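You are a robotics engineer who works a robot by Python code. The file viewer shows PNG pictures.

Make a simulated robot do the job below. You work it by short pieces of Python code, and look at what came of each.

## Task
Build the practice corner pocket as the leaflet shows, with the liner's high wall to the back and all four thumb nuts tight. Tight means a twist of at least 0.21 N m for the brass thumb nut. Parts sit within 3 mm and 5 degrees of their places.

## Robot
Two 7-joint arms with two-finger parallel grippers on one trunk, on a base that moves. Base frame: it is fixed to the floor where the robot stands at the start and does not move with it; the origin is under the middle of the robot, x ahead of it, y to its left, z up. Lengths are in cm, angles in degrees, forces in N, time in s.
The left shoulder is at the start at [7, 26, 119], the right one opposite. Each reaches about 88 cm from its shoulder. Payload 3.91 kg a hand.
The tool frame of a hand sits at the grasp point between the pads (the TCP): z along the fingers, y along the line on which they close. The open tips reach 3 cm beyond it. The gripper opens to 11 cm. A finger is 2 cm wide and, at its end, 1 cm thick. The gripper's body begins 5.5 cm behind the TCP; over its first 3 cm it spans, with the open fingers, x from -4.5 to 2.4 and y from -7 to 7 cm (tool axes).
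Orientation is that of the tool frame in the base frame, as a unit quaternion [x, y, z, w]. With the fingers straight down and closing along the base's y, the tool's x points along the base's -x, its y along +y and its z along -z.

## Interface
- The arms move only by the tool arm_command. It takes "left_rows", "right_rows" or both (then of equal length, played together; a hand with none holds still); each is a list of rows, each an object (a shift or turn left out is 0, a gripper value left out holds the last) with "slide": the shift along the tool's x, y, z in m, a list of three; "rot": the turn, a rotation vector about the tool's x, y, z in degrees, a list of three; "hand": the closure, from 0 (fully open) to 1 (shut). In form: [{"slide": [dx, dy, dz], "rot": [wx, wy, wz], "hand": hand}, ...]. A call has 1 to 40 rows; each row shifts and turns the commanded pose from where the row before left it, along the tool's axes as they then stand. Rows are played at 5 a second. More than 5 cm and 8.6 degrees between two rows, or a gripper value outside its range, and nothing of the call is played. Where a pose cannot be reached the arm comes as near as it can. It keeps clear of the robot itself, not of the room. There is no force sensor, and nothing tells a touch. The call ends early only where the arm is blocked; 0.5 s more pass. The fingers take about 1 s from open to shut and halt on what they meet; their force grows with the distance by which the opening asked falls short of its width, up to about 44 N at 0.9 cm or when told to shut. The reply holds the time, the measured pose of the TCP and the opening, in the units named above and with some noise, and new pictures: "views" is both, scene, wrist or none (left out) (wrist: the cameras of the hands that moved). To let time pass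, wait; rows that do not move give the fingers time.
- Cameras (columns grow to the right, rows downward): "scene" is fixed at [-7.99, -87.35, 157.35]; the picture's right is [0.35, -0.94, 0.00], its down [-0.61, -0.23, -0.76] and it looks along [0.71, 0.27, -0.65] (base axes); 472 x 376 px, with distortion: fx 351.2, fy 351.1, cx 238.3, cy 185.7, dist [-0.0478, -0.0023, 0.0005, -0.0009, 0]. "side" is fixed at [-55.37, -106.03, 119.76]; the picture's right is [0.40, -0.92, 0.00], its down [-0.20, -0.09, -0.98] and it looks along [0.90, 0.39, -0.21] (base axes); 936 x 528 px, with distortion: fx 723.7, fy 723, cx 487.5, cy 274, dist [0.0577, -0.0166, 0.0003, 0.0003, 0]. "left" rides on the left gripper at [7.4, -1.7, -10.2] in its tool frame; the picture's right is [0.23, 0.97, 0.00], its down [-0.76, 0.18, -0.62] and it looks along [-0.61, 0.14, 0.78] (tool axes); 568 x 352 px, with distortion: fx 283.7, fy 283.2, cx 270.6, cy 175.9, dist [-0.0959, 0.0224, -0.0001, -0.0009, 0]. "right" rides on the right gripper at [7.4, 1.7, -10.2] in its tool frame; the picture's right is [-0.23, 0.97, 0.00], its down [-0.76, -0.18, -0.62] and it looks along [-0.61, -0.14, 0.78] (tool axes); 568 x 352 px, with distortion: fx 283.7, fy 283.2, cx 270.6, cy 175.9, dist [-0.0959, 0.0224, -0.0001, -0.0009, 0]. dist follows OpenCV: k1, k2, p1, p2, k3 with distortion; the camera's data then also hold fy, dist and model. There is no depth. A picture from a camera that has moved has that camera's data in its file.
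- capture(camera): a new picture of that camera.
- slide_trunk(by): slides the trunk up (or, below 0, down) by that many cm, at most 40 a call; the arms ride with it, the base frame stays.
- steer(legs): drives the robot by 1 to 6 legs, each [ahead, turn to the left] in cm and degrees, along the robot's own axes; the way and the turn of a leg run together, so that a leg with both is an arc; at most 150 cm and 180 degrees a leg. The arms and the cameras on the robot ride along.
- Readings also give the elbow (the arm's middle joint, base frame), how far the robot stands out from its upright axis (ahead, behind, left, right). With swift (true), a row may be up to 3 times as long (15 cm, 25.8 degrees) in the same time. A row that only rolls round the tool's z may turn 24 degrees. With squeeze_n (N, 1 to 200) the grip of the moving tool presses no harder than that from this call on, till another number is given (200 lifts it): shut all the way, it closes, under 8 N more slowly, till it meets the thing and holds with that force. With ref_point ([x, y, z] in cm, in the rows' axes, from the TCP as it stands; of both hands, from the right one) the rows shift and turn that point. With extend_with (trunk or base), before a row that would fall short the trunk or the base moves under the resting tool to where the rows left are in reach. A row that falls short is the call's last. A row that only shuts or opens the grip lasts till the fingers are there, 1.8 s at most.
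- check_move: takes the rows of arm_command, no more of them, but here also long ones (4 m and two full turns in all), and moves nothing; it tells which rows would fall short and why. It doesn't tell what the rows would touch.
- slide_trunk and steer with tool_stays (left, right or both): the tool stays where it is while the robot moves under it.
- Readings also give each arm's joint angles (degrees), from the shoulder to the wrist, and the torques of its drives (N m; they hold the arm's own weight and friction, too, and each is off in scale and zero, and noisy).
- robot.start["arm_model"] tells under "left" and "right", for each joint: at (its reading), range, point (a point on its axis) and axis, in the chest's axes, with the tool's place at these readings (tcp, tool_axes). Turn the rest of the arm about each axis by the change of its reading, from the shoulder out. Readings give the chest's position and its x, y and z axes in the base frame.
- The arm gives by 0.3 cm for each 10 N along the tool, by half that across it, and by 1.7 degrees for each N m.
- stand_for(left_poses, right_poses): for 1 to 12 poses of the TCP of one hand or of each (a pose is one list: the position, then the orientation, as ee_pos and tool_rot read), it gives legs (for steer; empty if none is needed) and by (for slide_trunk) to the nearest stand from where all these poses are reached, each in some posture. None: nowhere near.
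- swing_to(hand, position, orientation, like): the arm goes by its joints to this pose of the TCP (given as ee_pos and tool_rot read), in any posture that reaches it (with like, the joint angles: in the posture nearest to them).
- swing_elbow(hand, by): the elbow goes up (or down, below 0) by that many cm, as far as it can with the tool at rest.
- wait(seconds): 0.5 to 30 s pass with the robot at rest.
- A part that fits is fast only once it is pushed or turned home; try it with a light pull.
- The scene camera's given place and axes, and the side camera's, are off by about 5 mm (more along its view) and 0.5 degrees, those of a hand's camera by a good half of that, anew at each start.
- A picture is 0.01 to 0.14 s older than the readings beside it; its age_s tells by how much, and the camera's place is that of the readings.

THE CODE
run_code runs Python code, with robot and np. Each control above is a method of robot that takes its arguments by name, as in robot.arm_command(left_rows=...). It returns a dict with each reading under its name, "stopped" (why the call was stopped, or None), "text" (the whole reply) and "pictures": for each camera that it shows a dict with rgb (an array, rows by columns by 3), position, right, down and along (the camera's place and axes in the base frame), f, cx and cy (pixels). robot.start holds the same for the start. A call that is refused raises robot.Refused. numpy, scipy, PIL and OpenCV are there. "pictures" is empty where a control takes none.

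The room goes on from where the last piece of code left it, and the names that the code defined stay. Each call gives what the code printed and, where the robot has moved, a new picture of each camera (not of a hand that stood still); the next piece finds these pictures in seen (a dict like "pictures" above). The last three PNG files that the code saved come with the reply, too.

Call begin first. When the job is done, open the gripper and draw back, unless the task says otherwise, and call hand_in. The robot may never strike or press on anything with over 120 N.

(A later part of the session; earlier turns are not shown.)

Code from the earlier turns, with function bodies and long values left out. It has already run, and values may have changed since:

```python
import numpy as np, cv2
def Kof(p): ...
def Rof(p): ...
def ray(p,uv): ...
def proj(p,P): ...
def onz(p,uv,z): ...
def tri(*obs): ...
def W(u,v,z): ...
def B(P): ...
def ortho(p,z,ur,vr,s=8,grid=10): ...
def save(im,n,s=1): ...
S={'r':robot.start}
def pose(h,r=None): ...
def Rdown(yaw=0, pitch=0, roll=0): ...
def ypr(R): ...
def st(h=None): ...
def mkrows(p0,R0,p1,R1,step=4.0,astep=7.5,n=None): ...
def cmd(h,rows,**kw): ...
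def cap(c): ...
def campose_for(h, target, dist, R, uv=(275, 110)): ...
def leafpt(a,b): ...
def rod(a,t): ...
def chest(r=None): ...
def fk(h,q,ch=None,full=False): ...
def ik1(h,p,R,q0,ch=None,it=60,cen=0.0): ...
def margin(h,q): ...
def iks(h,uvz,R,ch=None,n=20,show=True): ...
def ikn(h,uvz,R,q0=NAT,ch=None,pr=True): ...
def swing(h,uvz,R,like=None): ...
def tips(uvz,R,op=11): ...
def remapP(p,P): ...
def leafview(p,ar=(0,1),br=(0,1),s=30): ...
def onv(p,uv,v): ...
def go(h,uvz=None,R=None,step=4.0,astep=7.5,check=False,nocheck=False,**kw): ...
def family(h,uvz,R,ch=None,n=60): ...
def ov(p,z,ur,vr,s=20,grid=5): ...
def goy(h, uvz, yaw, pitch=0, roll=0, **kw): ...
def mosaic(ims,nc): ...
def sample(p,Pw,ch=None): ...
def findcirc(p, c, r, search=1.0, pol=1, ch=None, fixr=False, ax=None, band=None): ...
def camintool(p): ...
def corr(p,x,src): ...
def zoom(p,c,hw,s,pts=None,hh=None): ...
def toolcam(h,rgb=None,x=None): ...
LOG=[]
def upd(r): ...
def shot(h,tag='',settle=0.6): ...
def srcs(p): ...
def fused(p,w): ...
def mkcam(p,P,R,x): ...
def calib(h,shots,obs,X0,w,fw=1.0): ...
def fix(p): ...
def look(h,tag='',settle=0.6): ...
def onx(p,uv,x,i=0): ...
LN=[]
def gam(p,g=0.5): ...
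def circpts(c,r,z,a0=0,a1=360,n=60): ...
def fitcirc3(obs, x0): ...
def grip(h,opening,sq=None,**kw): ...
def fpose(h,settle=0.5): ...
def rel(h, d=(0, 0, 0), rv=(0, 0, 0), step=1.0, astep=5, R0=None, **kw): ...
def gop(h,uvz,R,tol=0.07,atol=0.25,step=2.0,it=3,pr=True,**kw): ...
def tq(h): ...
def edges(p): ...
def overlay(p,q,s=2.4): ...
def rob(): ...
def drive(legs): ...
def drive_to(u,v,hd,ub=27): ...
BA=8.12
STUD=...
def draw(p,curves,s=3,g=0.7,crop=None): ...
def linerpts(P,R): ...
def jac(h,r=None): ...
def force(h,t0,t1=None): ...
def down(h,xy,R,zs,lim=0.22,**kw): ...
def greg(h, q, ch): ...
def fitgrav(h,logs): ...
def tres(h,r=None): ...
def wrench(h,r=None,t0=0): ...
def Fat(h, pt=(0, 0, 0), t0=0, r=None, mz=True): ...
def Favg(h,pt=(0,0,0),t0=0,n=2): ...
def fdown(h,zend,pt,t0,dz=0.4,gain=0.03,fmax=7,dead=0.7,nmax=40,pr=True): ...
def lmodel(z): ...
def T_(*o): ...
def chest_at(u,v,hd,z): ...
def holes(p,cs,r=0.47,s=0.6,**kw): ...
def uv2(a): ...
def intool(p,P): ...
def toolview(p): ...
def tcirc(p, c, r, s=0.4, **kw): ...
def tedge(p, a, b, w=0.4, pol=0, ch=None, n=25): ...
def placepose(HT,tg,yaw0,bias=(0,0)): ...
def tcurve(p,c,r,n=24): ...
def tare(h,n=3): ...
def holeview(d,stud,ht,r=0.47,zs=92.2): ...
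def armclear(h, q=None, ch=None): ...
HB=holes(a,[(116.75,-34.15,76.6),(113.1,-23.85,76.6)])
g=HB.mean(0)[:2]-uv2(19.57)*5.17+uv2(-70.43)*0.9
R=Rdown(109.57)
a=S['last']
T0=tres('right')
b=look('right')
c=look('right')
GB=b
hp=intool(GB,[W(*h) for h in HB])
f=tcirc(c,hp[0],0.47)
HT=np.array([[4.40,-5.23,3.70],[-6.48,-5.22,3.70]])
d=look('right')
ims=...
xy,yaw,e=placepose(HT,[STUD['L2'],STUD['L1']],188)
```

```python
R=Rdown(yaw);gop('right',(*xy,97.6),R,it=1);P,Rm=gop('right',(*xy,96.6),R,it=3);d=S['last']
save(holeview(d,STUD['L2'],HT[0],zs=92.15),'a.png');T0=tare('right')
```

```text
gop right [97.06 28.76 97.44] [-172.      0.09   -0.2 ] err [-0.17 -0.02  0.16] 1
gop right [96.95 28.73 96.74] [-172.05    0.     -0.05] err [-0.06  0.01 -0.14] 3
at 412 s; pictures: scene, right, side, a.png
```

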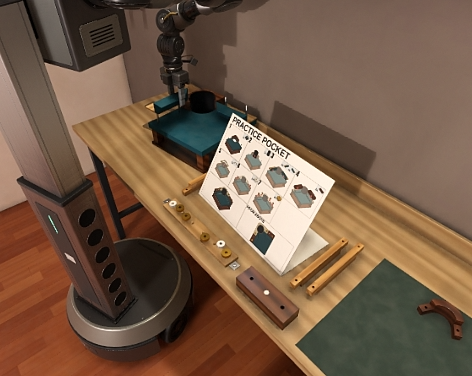

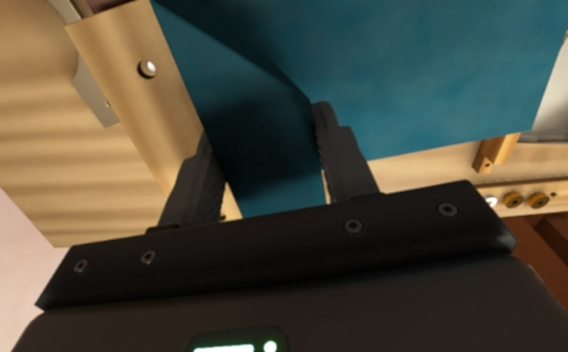

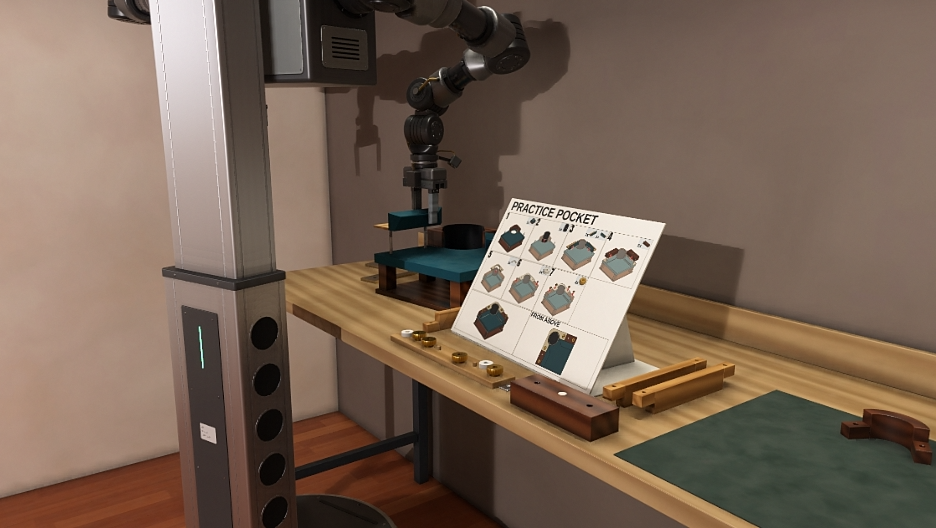

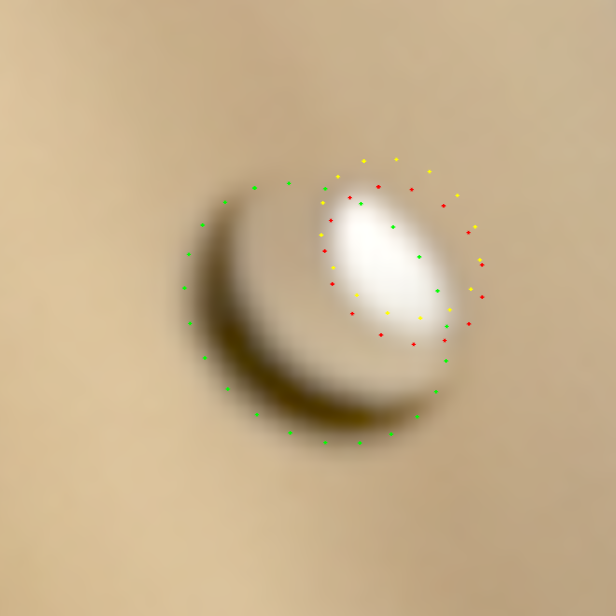

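```python
rel('right',(-0.09,-0.04,0))
res_=fdown('right',95.4,(0,-5,4),T0,dz=0.25,fmax=4);print(res_)
d=look('right');save(holeview(d,STUD['L2'],HT[0],zs=92.15),'a.png')
if res_=='end': res_=fdown('right',90.8,(0,-5,4),T0,dz=0.6,fmax=5);print(res_)
if res_=='end': print(fdown('right',89.8,(0,-5,4),T0,dz=0.2,fmax=3.5))
```

```text
[96.81 28.78 96.64] [-171.98   -0.09   -0.13] F [-0.07 -0.12  0.39  0.01]
[96.69 28.74 96.4 ] [-171.98   -0.09   -0.13] F [-0.09  0.04 -0.27  0.  ]
[96.76 28.63 96.08] [-172.09   -0.2    -0.15] F [ 0.88 -0.21  0.82  0.  ]
[96.76 28.66 95.95] [-172.09   -0.09   -0.13] F [ 0.08  0.02 -0.63 -0.02]
[96.87 28.68 95.7 ] [-171.98   -0.09   -0.13] F [-0.02 -0.14  0.67  0.03]
[96.75 28.86 95.44] [-171.98   -0.09   -0.13] F [ 0.05 -0.26 -0.15  0.04]
end
[96.75 28.86 95.44] [-171.98   -0.09   -0.13] F [ 0.05 -0.42  0.85  0.04]
[96.78 28.76 94.96] [-171.98   -0.09   -0.13] F [ 0.11 -0.1   0.4   0.04]
[96.86 28.75 94.42] [-172.09    0.29   -0.3 ] F [-0.04 -0.35  2.44  0.01]
[96.96 28.79 94.22] [-171.86    1.22   -0.94] F [-0.53 -6.5  15.53 -0.  ]
contact
at 423 s; pictures: scene, right, side, a.png
```

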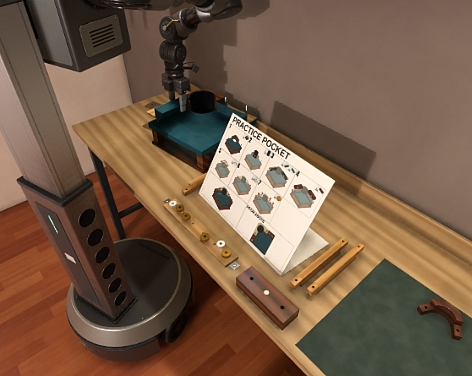

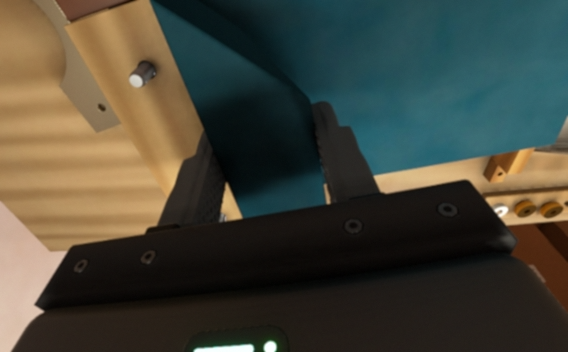

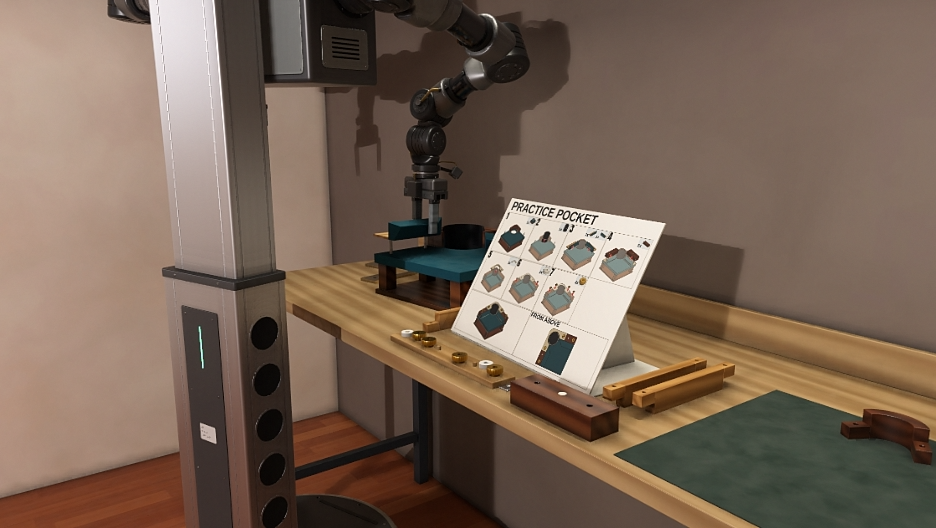

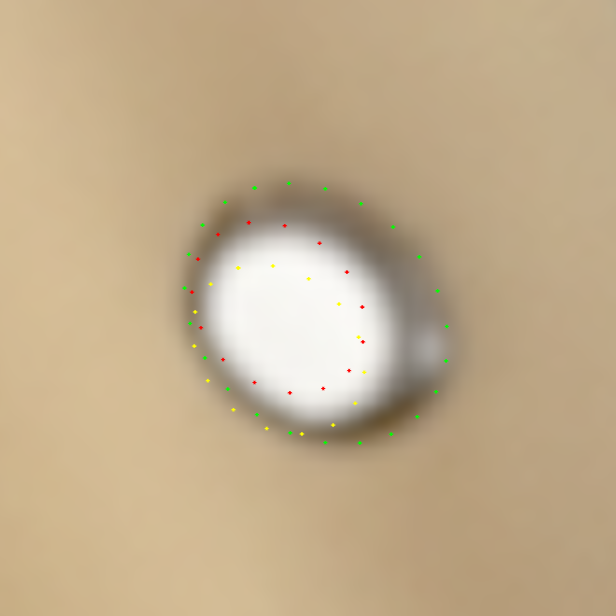

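```python
rel('right',(0,0,1.0));F=Favg('right',(0,-5,4),T0);print(B(pose('right')[0]),F)
for i in range(4):
    rel('right',(*(-0.07*uv2(BA)),0));F=Favg('right',(0,-5,4),T0);print(B(pose('right')[0]),F)
    if F[0]>0.8: break
d=look('right');save(zoom(gam(d,0.7),(130,50),70,8,hh=50),'a.png')
res_=fdown('right',93.6,(0,-5,4),T0,dz=0.25,fmax=4,dead=2.5);print(res_)
```

```text
[96.66 28.73 94.65] [ 0.93 -0.63  0.35  0.06]
[96.66 28.73 94.65] [ 0.83 -0.57  0.66  0.05]
[96.71 28.74 94.69] [-172.09   -0.02    0.11] F [ 0.63 -0.49  0.46  0.03]
[96.73 28.72 94.41] [-172.09    0.11    0.02] F [-0.2  -0.71  1.43  0.02]
[96.7  28.72 94.38] [-171.98    0.2    -0.43] F [ 1.51 -2.26  7.26  0.09]
contact
at 429 s; pictures: scene, side, a.png
```

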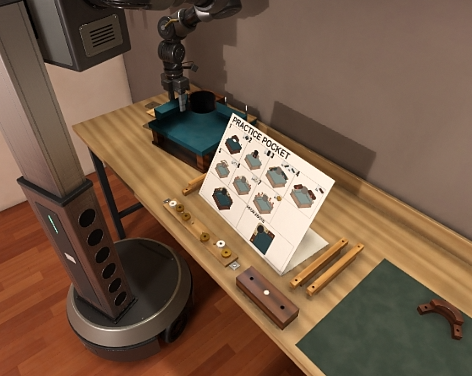

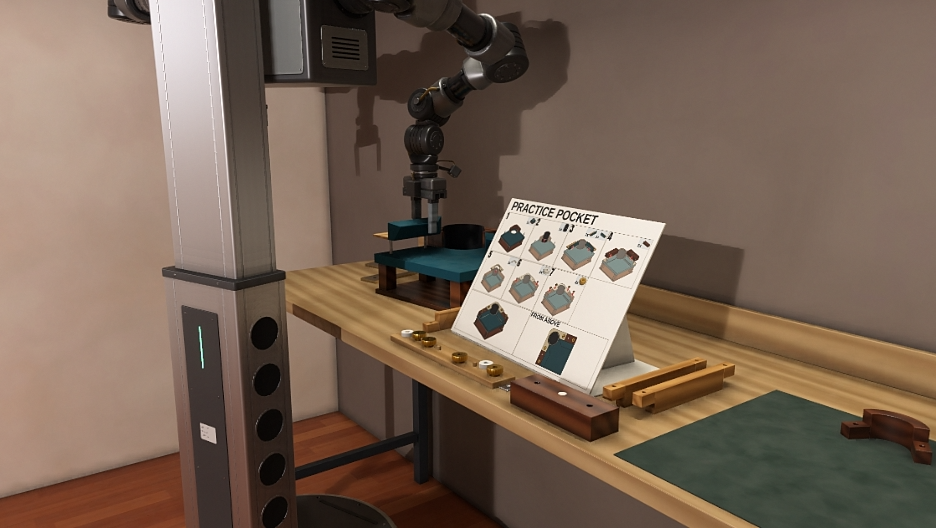

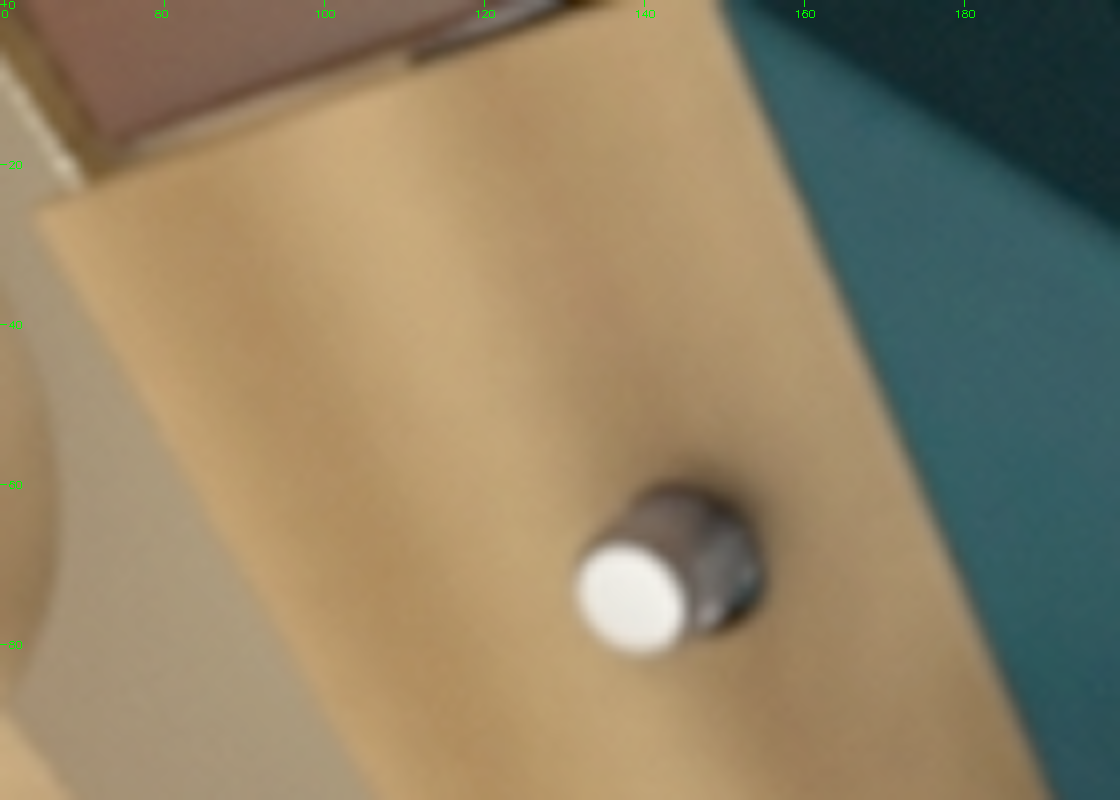

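```python
rel('right',(0,0,0.55))
for i in range(2):
    rel('right',(0.05,-0.06,0));F=Favg('right',(0,-5,4),T0);print(B(pose('right')[0]),F)
res_=fdown('right',93.6,(0,-5,4),T0,dz=0.2,fmax=4,dead=0.5,gain=0.06);print(res_)
d=look('right');save(zoom(gam(d,0.7),(130,50),70,8,hh=50),'a.png')
```

```text
[96.68 28.75 94.67] [-0.05 -0.01  0.08  0.02]
[96.8  28.55 94.51] [-0.04 -0.21  0.84  0.03]
[96.76 28.64 94.54] [-172.09    0.02   -0.11] F [ 0.07 -0.12  0.74  0.02]
[96.8  28.79 94.54] [-172.09    0.02   -0.11] F [-0.12 -0.03  0.53  0.03]
[96.86 28.72 94.22] [-172.09    0.02   -0.11] F [ 0.08 -0.11  0.56  0.02]
[96.87 28.7  94.07] [-171.98   -0.07   -0.25] F [-0.4   1.35  0.31  0.03]
[96.84 28.66 93.83] [-172.09   -0.      0.  ] F [-0.31 -0.1   0.5   0.03]
[96.82 28.67 93.62] [-172.09   -0.      0.  ] F [-0.47  0.18 -0.5   0.01]
end
at 439 s; pictures: scene, right, side, a.png
```

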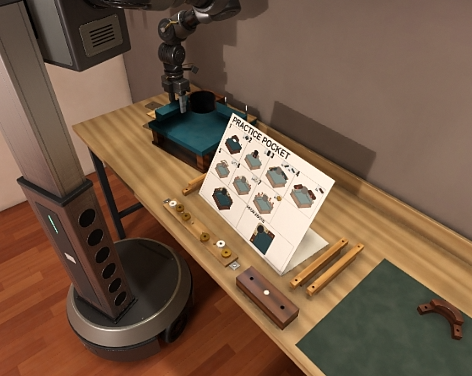

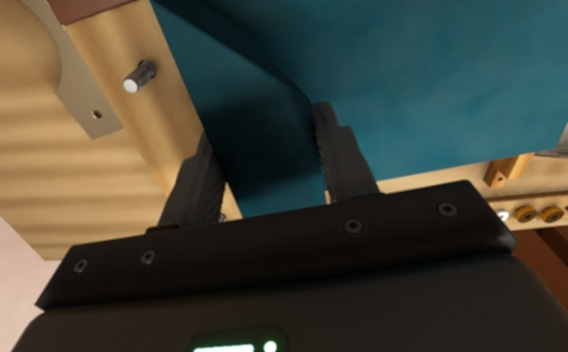

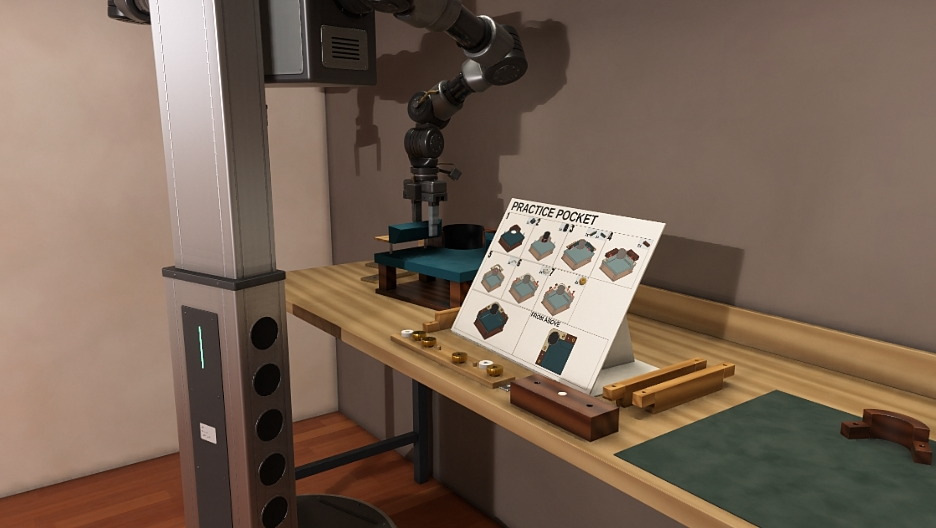

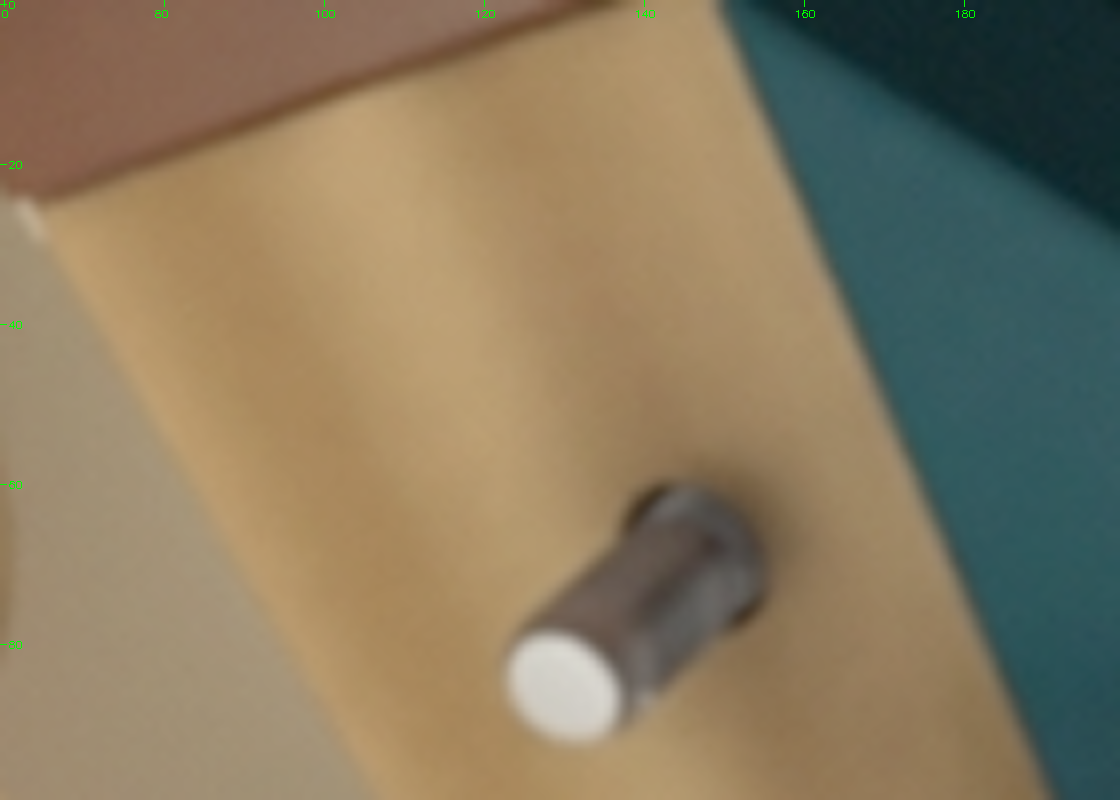

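```python
res_=fdown('right',90.8,(0,-5,4),T0,dz=0.5,fmax=5,dead=0.6,gain=0.04);print(res_)
if res_=='end': res_=fdown('right',89.8,(0,-5,4),T0,dz=0.2,fmax=3.5);print(res_)
if pose('right')[0][2]<90.4:
    rel('right',(0,0,0.1));print(grip('right',6.2));rel('right',(0,0,7),step=2);a=look('right')
    goy('right',(98,31,100),188);print(grip('right',11));b=look('right')
    goy('right',(95,32,99),270);c=look('right')
    save(mosaic([ortho(gam(p,0.7),86.45,(84,108),(22,42),30,2) for p in (b,c)],2),'a.png')
    ims=[]
    for n in ('L2','L1'):
        for p in (a,b,c): ims.append(ortho(gam(p,0.7),92.15,(STUD[n][0]-1.2,STUD[n][0]+1.2),(STUD[n][1]-1.2,STUD[n][1]+1.2),120,0.5))
    save(mosaic(ims,3),'b.png')
```

```text
[96.8  28.66 93.62] [-172.09    0.11    0.02] F [-0.55 -0.13 -0.07  0.04]
[96.75 28.68 93.18] [-172.2   -0.     0. ] F [ 0.33  0.12 -0.41  0.04]
[96.63 28.66 92.79] [-172.2    -0.11   -0.02] F [ 1.01 -0.3   0.06 -0.  ]
[96.74 28.67 92.32] [-172.09   -0.      0.  ] F [ 0.06 -0.   -0.17  0.02]
[96.88 28.71 91.69] [-172.09   -0.      0.  ] F [-0.29 -0.1   0.14 -0.01]
[96.8  28.68 91.32] [-172.09   -0.      0.  ] F [-0.05  0.02  0.19  0.02]
[96.84 28.65 90.73] [-172.09   -0.      0.  ] F [-0.21  0.07  0.36  0.04]
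end
[96.84 28.65 90.73] [-172.09   -0.      0.  ] F [ 0.   -0.29  0.66  0.  ]
[96.76 28.61 90.47] [-172.09   -0.      0.  ] F [0.13 0.14 0.34 0.06]
[96.78 28.63 90.29] [-172.09   -0.      0.  ] F [-0.04  0.03 -0.12  0.02]
[96.82 28.66 90.26] [-172.09   -0.      0.  ] F [-1.1  -1.3   4.29  0.02]
contact
6.22
10.95
at 458 s; pictures: scene, right, side, a.png, b.png
```

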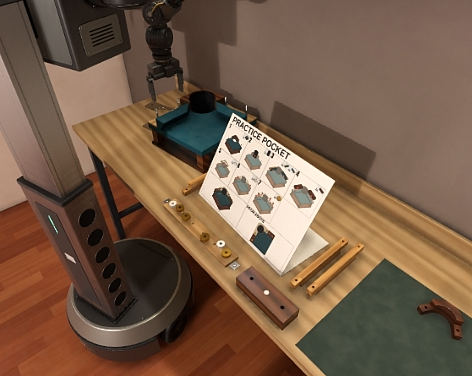

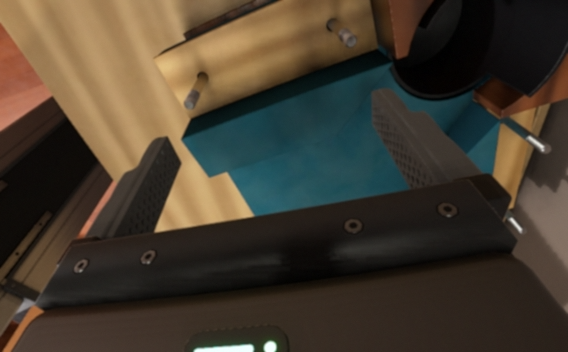

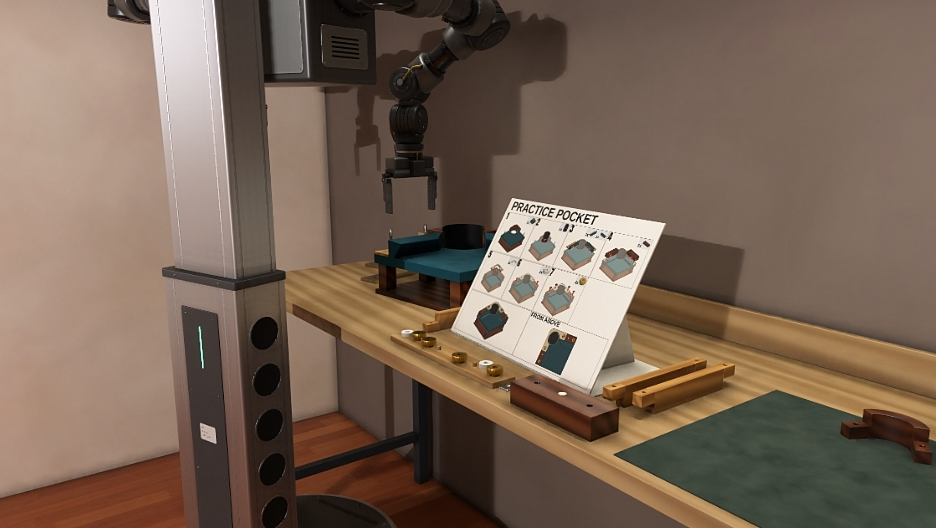

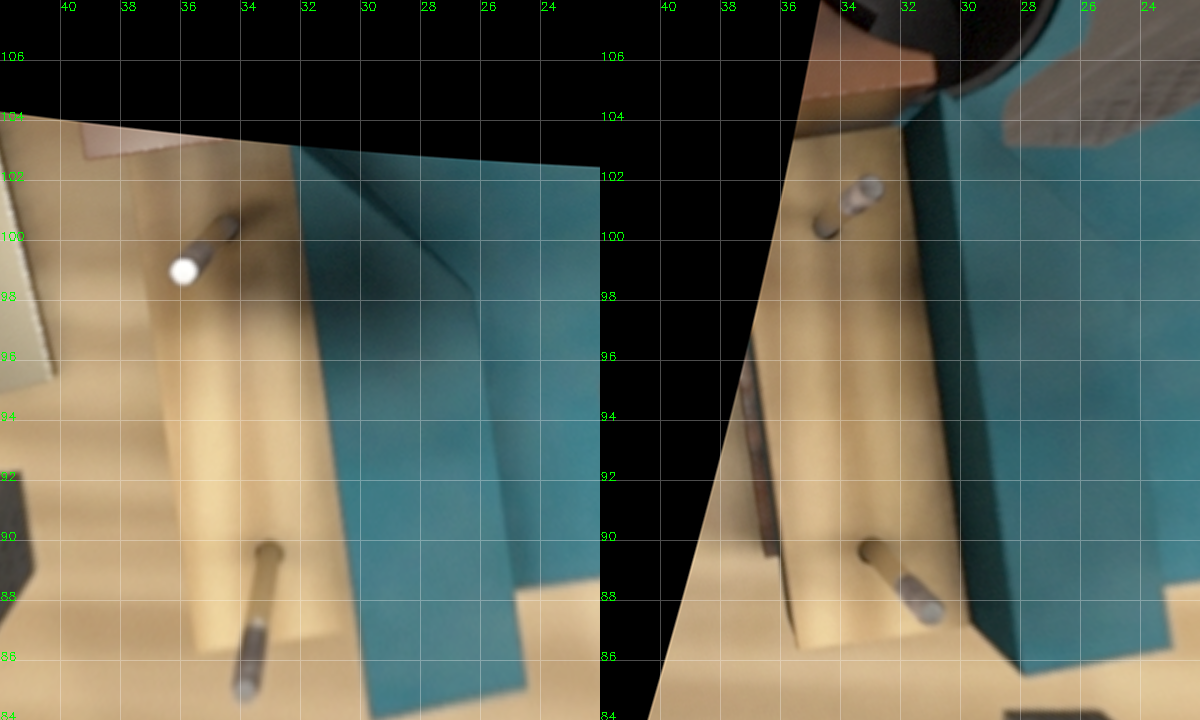

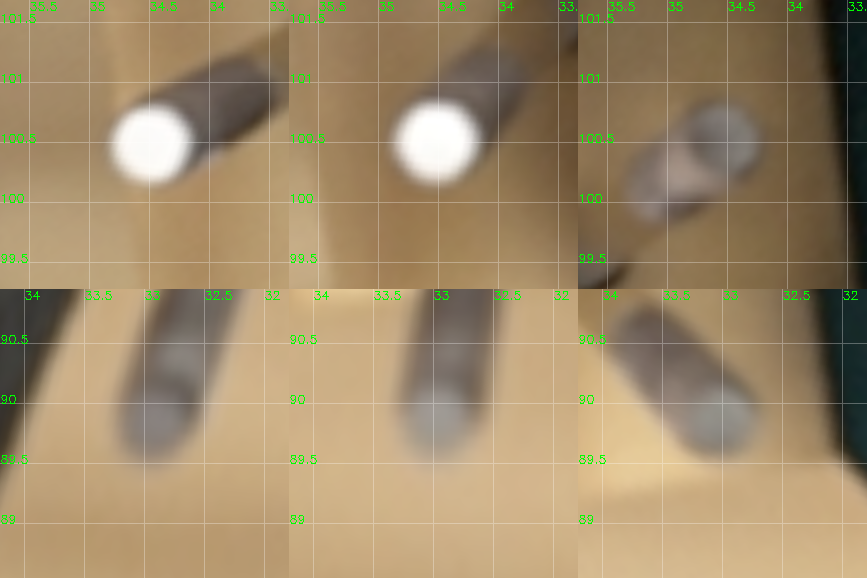

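```python
STUD['L1']=np.array([89.8,33.0]);STUD['L2']=np.array([100.49,34.52])
goy('right',(104,18,103),270);goy('right',(110,-2,103),270);print(armclear('right'))
goy('right',(110,-2.5,93),270);st('right');print(armclear('right'))
a=look('right');RB_=holes(a,[(109.85,-0.85,79.65),(109.75,-11.7,79.65)]);f=findcirc(a,(109.8,-6.25,79.67),0.65,0.5,pol=-1);print(f['c'],f['r'])
print(B(tri((a,f['uv']),(LN[3],findcirc(LN[3],(109.8,-6.25,79.67),0.65,0.5,pol=-1)['uv']))[0]))
save(ortho(a,79.65,(102,118),(-18,6),45,1),'a.png')
q,e=ikn('right',(109.8,-4.8,81.7),Rdown(269.5),S['r']['right_joint angles']);print(armclear('right',q))
```

```text
(12.9, 12.0)
right uvz [110.23  -2.55  92.98] ypr [-90.07   0.04  -0.16] open 10.95 q [77.0, 50.2, -122.4, 95.6, -48.5, -12.0, -117.3] elb [103.67 -18.73 135.44]
(11.6, 11.7)
[([109.92, -0.71], np.float64(0.47)), ([109.83, -11.53], np.float64(0.4))]
[109.89  -6.15  79.67] 0.6296987168864026
[109.84  -6.19  79.58]
right [  52.   47. -101.   74.  -45.  -14. -136.] e0.00 m36 elb [ 99.93 -18.13 124.96]
(11.6, 12.2)
at 465 s; pictures: scene, right, side, a.png
```

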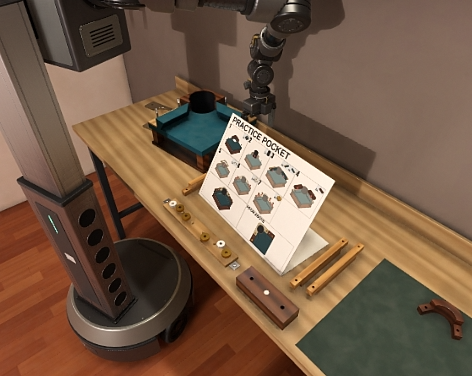

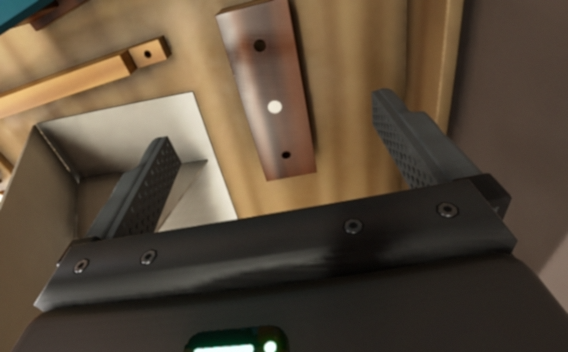

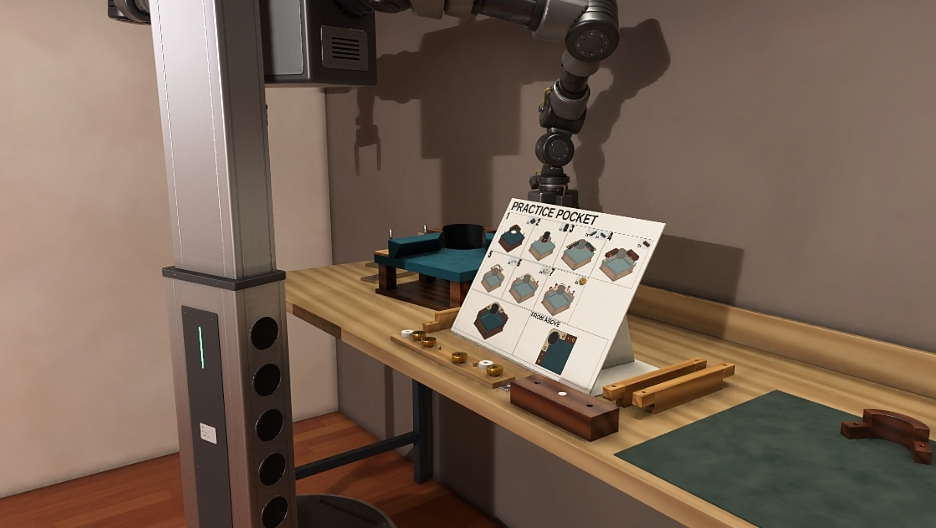

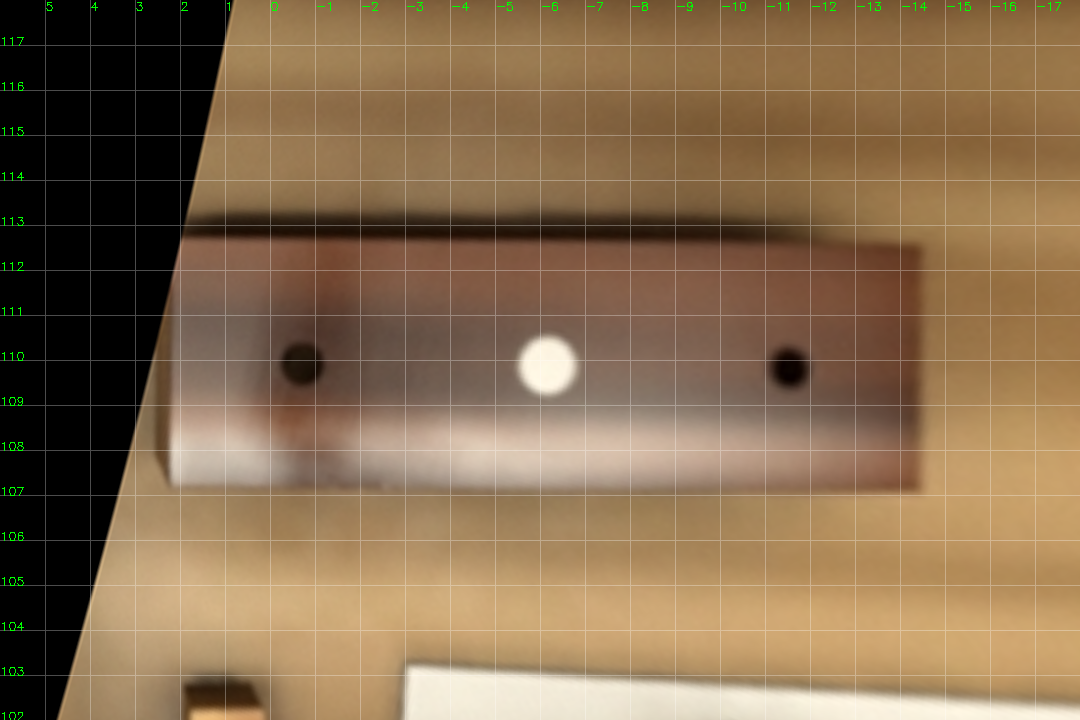

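```python
g=np.array([109.87,-6.15])+uv2(89.5)*1.2;R=Rdown(269.5)
print(grip('right',7.5))
gop('right',(*g,85),R,it=2);print(armclear('right'));gop('right',(*g,81.6),R,step=1.5,it=2);print(armclear('right'))
a=S['last'];T0=tres('right');print(grip('right',0,sq=44));b=look('right');print(Fat('right',t0=T0))
rel('right',(0,0,2),step=0.7);c=look('right');print(Fat('right',t0=T0))
save(overlay(b,c,4)[:880,500:1700],'b.png');GR=b
zt=b['tcp'][2]-79.65;print(zt)
def railinhand(c,zt,x0=4.2):
    f=tcirc(c,(x0,0,zt),0.47);f2=tcirc(c,(x0-5.42,0,zt-0.02),0.63,pol=-1);print('hole',f['t'],f['r'],'dot',f2['t'],f2['r'],'dist',np.linalg.norm(f['t']-f2['t']))
    print('edges',tedge(c,(5.5,2.78,zt),(1.8,2.78,zt)),tedge(c,(5.5,-2.78,zt),(1.8,-2.78,zt)));return f['t'],f2['t']
h1,h2=railinhand(c,zt)
```

```text
7.51
gop right [109.9   -4.94  85.02] [-90.58   0.16  -0.13] err [-0.02 -0.01 -0.02] 2
(11.5, 12.2)
gop right [109.93  -4.95  81.56] [-90.58  -0.21   0.08] err [-0.05 -0.    0.04] 1
(11.6, 12.6)
5.58
[ 0.35  1.33 -0.44  0.07]
[-0.12 -0.01  0.06 -0.03]
1.90472225438333
hole [4.26 0.01 1.9 ] 0.4774445671626263 dot [-1.14  0.02  1.88] 0.6162745583583984 dist 5.400465278475826
edges (array([0.03, 0.03]), np.float64(-0.0356157305962202), np.float64(0.0006724165332889082)) (array([-0.04, -0.08]), np.float64(-0.6472778242482011), np.float64(0.010343755108379156))
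at 475 s; pictures: scene, right, side, b.png
```

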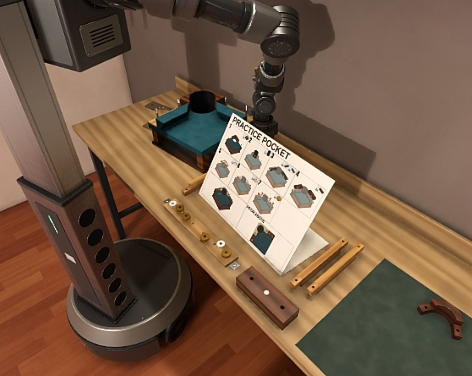

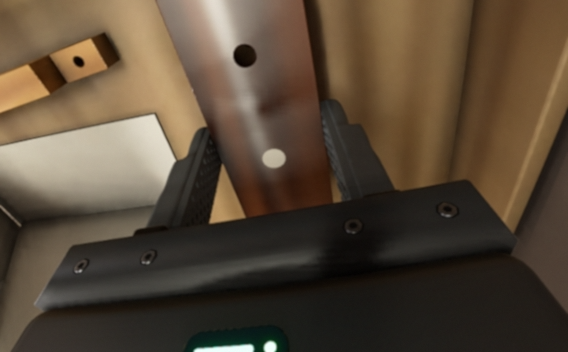

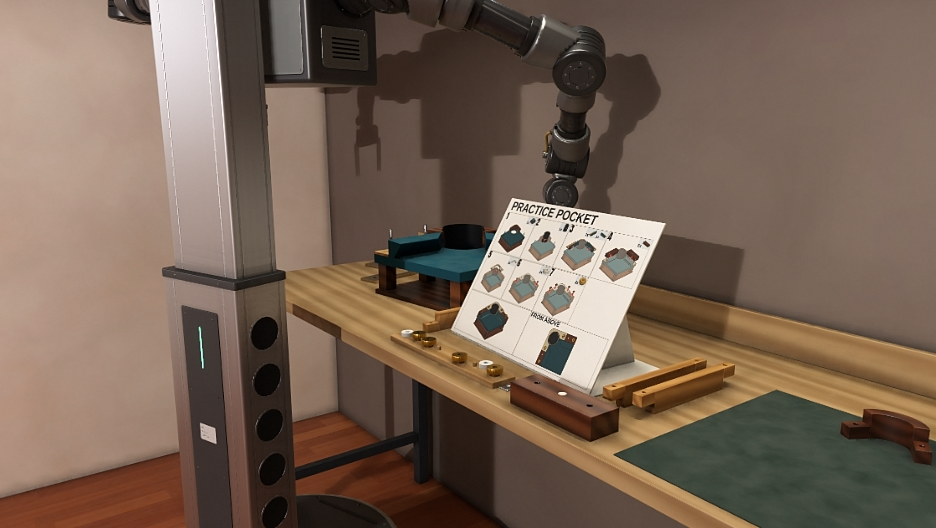

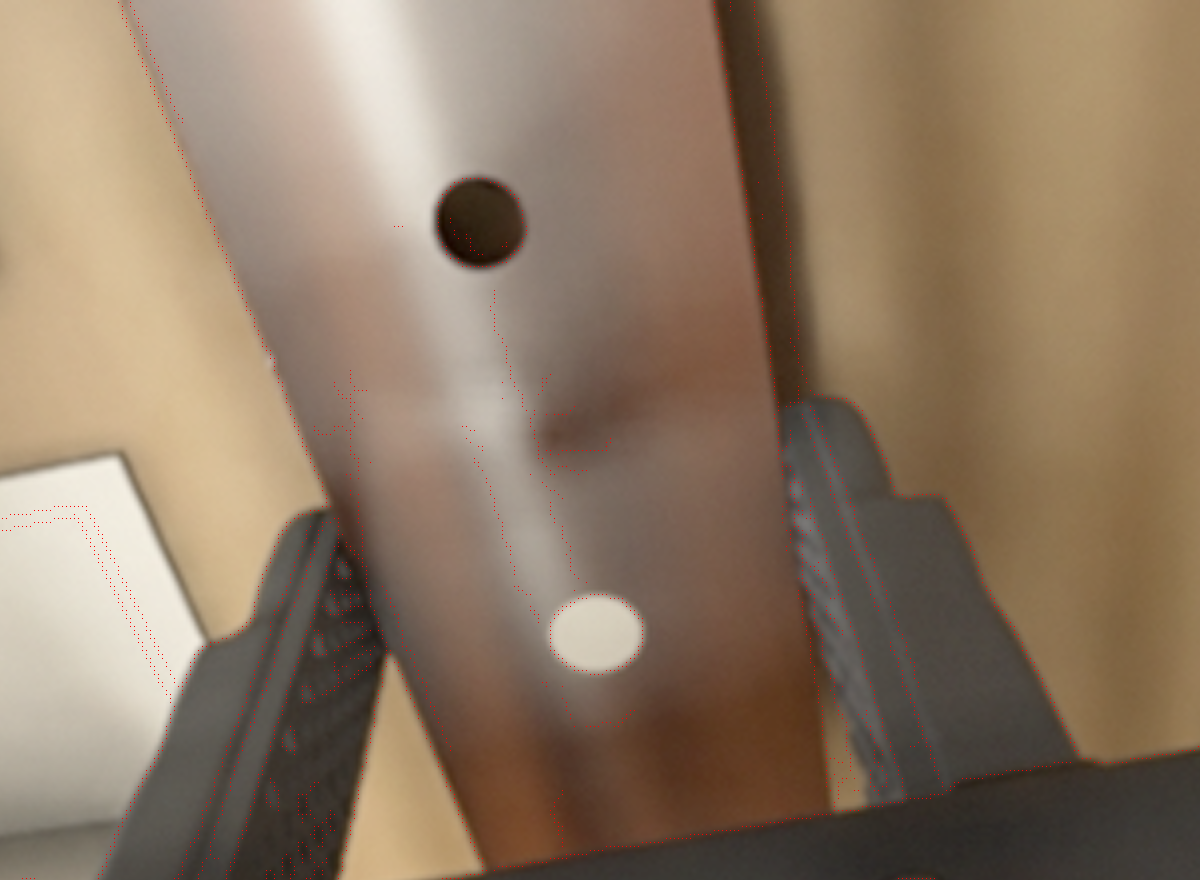

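```python
HT=np.array([[4.26,0.01,1.9],[-6.56,0.03,1.9]])
xy,yaw,e=placepose(HT,[STUD['B2'],STUD['B1']],278);print(xy,yaw,e);R=Rdown(yaw)
goy('right',(110,-4.9,100),269.5,step=3);print(armclear('right'));goy('right',(111,17,100),yaw,step=3)
gop('right',(*(xy-4.5*uv2(BA)),98.4),R,it=2);d=S['last'];st('right');print(armclear('right'))
save(mosaic([ortho(gam(d,0.7),92.15,(STUD[n][0]-1.2,STUD[n][0]+1.2),(STUD[n][1]-1.2,STUD[n][1]+1.2),150,0.5) for n in('B2','B1')],2),'a.png')
q,e=ik1('right',W(*xy,93.2),R,S['r']['right_joint angles']);print(q,armclear('right',q),B(fk('right',q,None,True)[2]))
```

```text
[116.41  18.77] 277.9494945092284 [ 0.   -0.01 -0.    0.01]
(11.8, 12.0)
gop right [111.96  18.18  98.48] [-82.03  -0.01  -0.01] err [-0.   -0.05 -0.08] 2
right uvz [112.    18.28  98.46] ypr [-82.03  -0.06  -0.09] open 5.58 q [82.2, 24.5, -115.2, 88.2, -61.3, -6.3, -105.0] elb [108.28  -2.07 136.31]
(25.4, 10.5)
[  76.75   18.88 -117.46   68.33  -56.03   -0.65 -116.32] (28.4, 6.8) [[ 68.65   5.67 142.76]
 [ 71.04  -1.16 142.76]
 [ 82.13  -1.18 140.3 ]
 [107.63   1.42 132.95]
 [116.49  18.75 119.96]
 [116.41  18.77 112.2 ]
 [116.41  18.77 106.7 ]]
at 482 s; pictures: scene, right, side, a.png
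```

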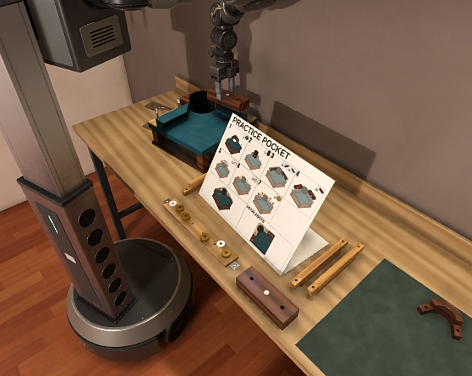

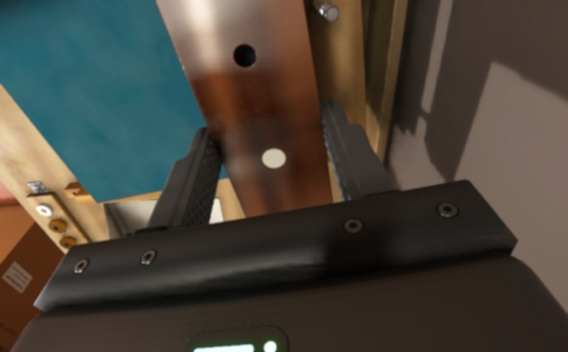

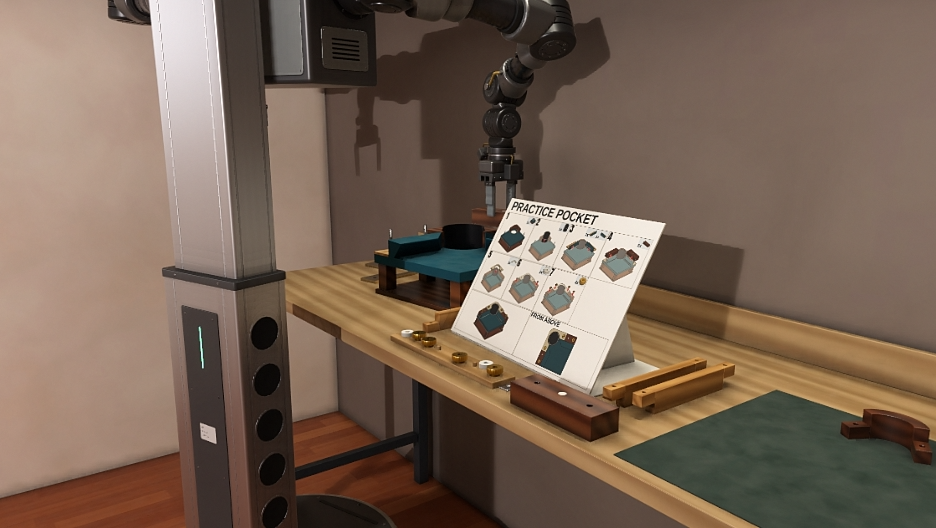

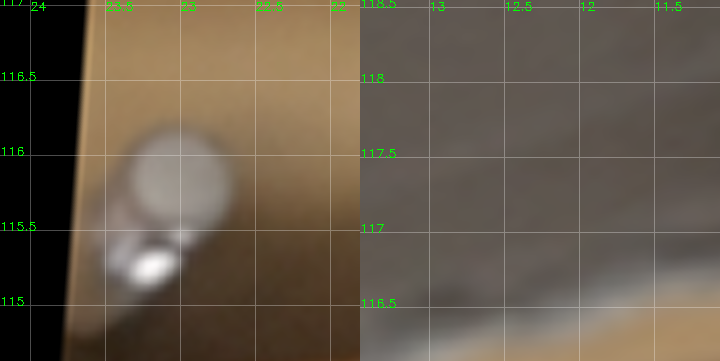

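```python
fitgrav('right',[r for r in LOG if r['t']<230 or 296<r['t']<308 or 363<r['t']<383 or 453<r['t']<468])
T0=tare('right')
for s_ in (2.0,1.0,0.75,0.75):
    rel('right',(*(s_*uv2(BA)),0),step=0.5);F=Favg('right',(0,0,-20),T0);print(B(pose('right')[0]),F,tres('right')-T0)
    if F[0]<-5: break
else:
    gop('right',(*xy,98.0),R,it=3);T0=tare('right')
sd=cap('side');save(zoom(gam(sd,0.7),(520,130),110,5),'a.png')
```

```text
right 133 res [0.35 0.36 0.2  0.21 0.05 0.05 0.03] [0.26 0.31 0.11 0.14 0.04 0.03 0.02] scale [-0.06  0.01 -0.01  0.05  0.01 -0.    0.  ] off [ 0.04 -0.13 -0.34 -0.1  -0.01 -0.1   0.01]
[113.9   18.33  98.45] [ 0.05  0.06 -0.16  0.01] [ 0.19  0.06 -0.01  0.15  0.03  0.04 -0.01]
[114.84  18.46  98.46] [-0.68  0.21  0.3  -0.01] [ 0.11  0.38 -0.26 -0.03  0.02  0.04 -0.01]
[115.75  18.44  98.47] [-0.69  0.21  0.67 -0.02] [-0.1   0.46 -0.33  0.03  0.03 -0.   -0.04]
[116.52  18.83  98.52] [-0.07 -0.31  0.27  0.01] [ 0.08  0.08 -0.    0.04  0.03  0.03  0.02]
gop right [116.43  18.77  98.04] [-82.53   0.31   0.33] err [-0.02 -0.01 -0.04] 3
at 497 s; pictures: scene, right, side, a.png
```

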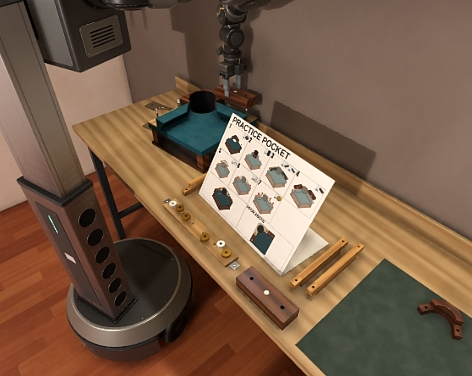

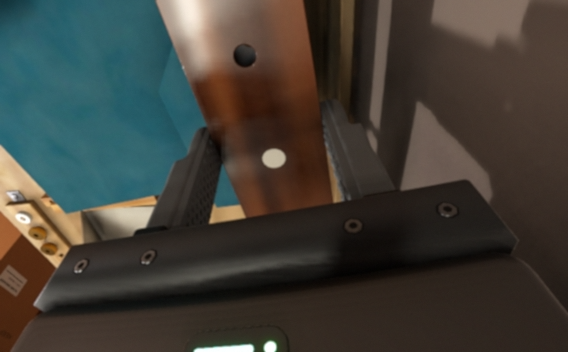

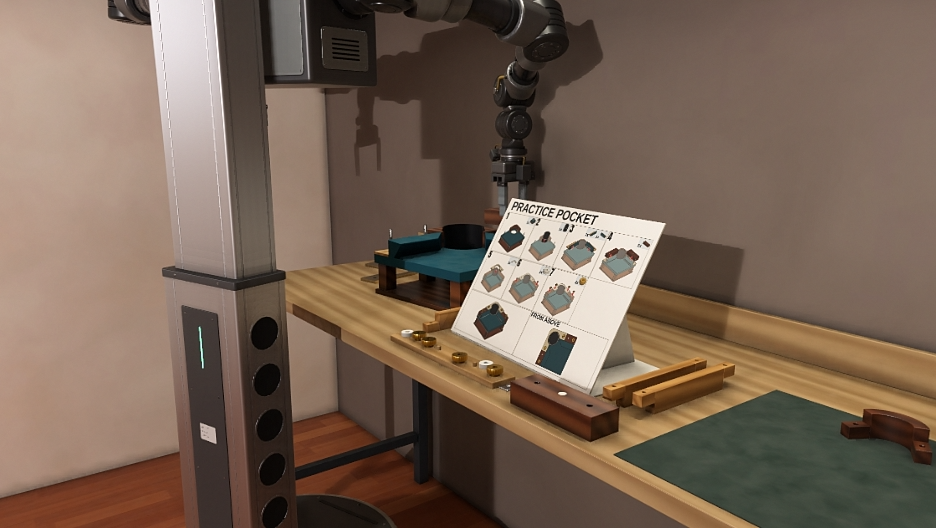

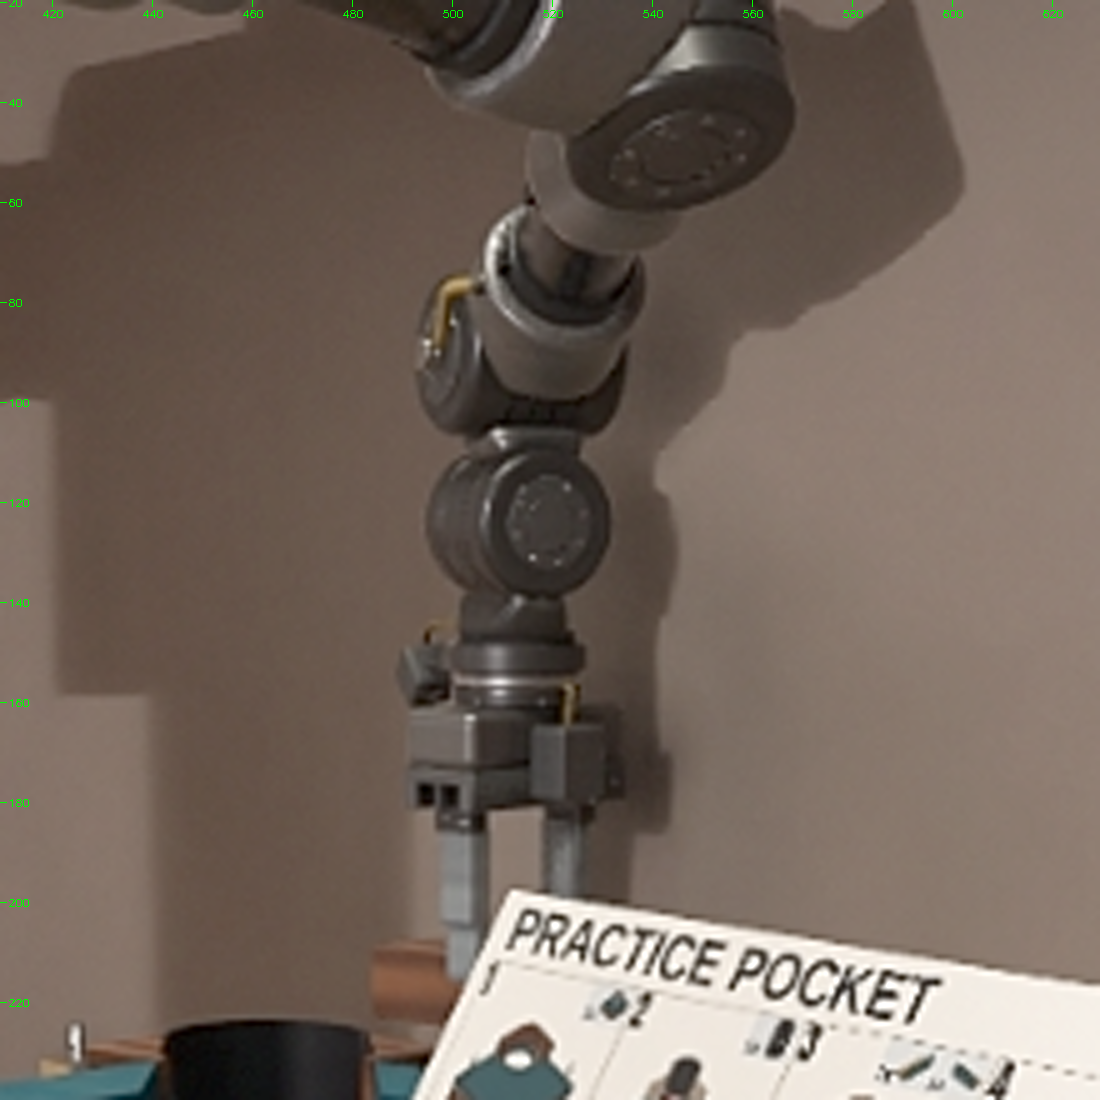

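```python
rel('right',rv=(0,0,0.3))
res_=fdown('right',96.0,(-1,0,5.4),T0,dz=0.25,fmax=3.5,dead=0.5,gain=0.05);print(res_)
if res_=='end': res_=fdown('right',95.2,(-1,0,5.4),T0,dz=0.2,fmax=3.5,dead=0.5,gain=0.05);print(res_)
d=look('right');save(zoom(gam(d,0.5),(245,56),25,16),'a.png')
```

```text
[116.41  18.87  98.14] [-82.03   0.35   0.31] F [-0.07 -0.01  0.33 -0.03]
[116.33  18.9   97.85] [-82.03   0.19   0.28] F [-0.06 -0.    0.39 -0.01]
[116.38  18.82  97.61] [-82.03   0.19   0.28] F [-0.06  0.1  -0.1   0.  ]
[116.43  18.87  97.4 ] [-82.03   0.35   0.31] F [ 0.78 -1.77  0.46  0.03]
[116.47  18.73  97.06] [-81.94   0.29   0.22] F [-0.19  0.2   0.4  -0.02]
[116.49  18.78  96.75] [-81.94   0.29   0.22] F [-0.03 -0.1  -0.33  0.  ]
[116.49  18.7   96.45] [-81.94   0.29   0.22] F [ 0.29  0.01 -0.64  0.02]
[116.47  18.65  96.26] [-81.94   0.29   0.22] F [-0.1  -0.03 -0.58 -0.01]
[116.51  18.76  96.1 ] [-81.94   0.29   0.22] F [ 0.1   0.04 -0.42 -0.01]
[116.41  18.7   95.91] [-81.94   0.29   0.22] F [-0.02 -0.01  0.03  0.  ]
end
[116.41  18.7   95.91] [-81.94   0.29   0.22] F [-0.03 -0.06  0.04 -0.03]
[116.37  18.73  95.73] [-82.03  -0.06   0.32] F [ 0.66 -0.23  3.36  0.02]
[116.42  18.73  95.74] [-81.94  -0.22   0.29] F [ 1.26  0.43  4.83 -0.02]
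contact
at 510 s; pictures: scene, right, side, a.png
```

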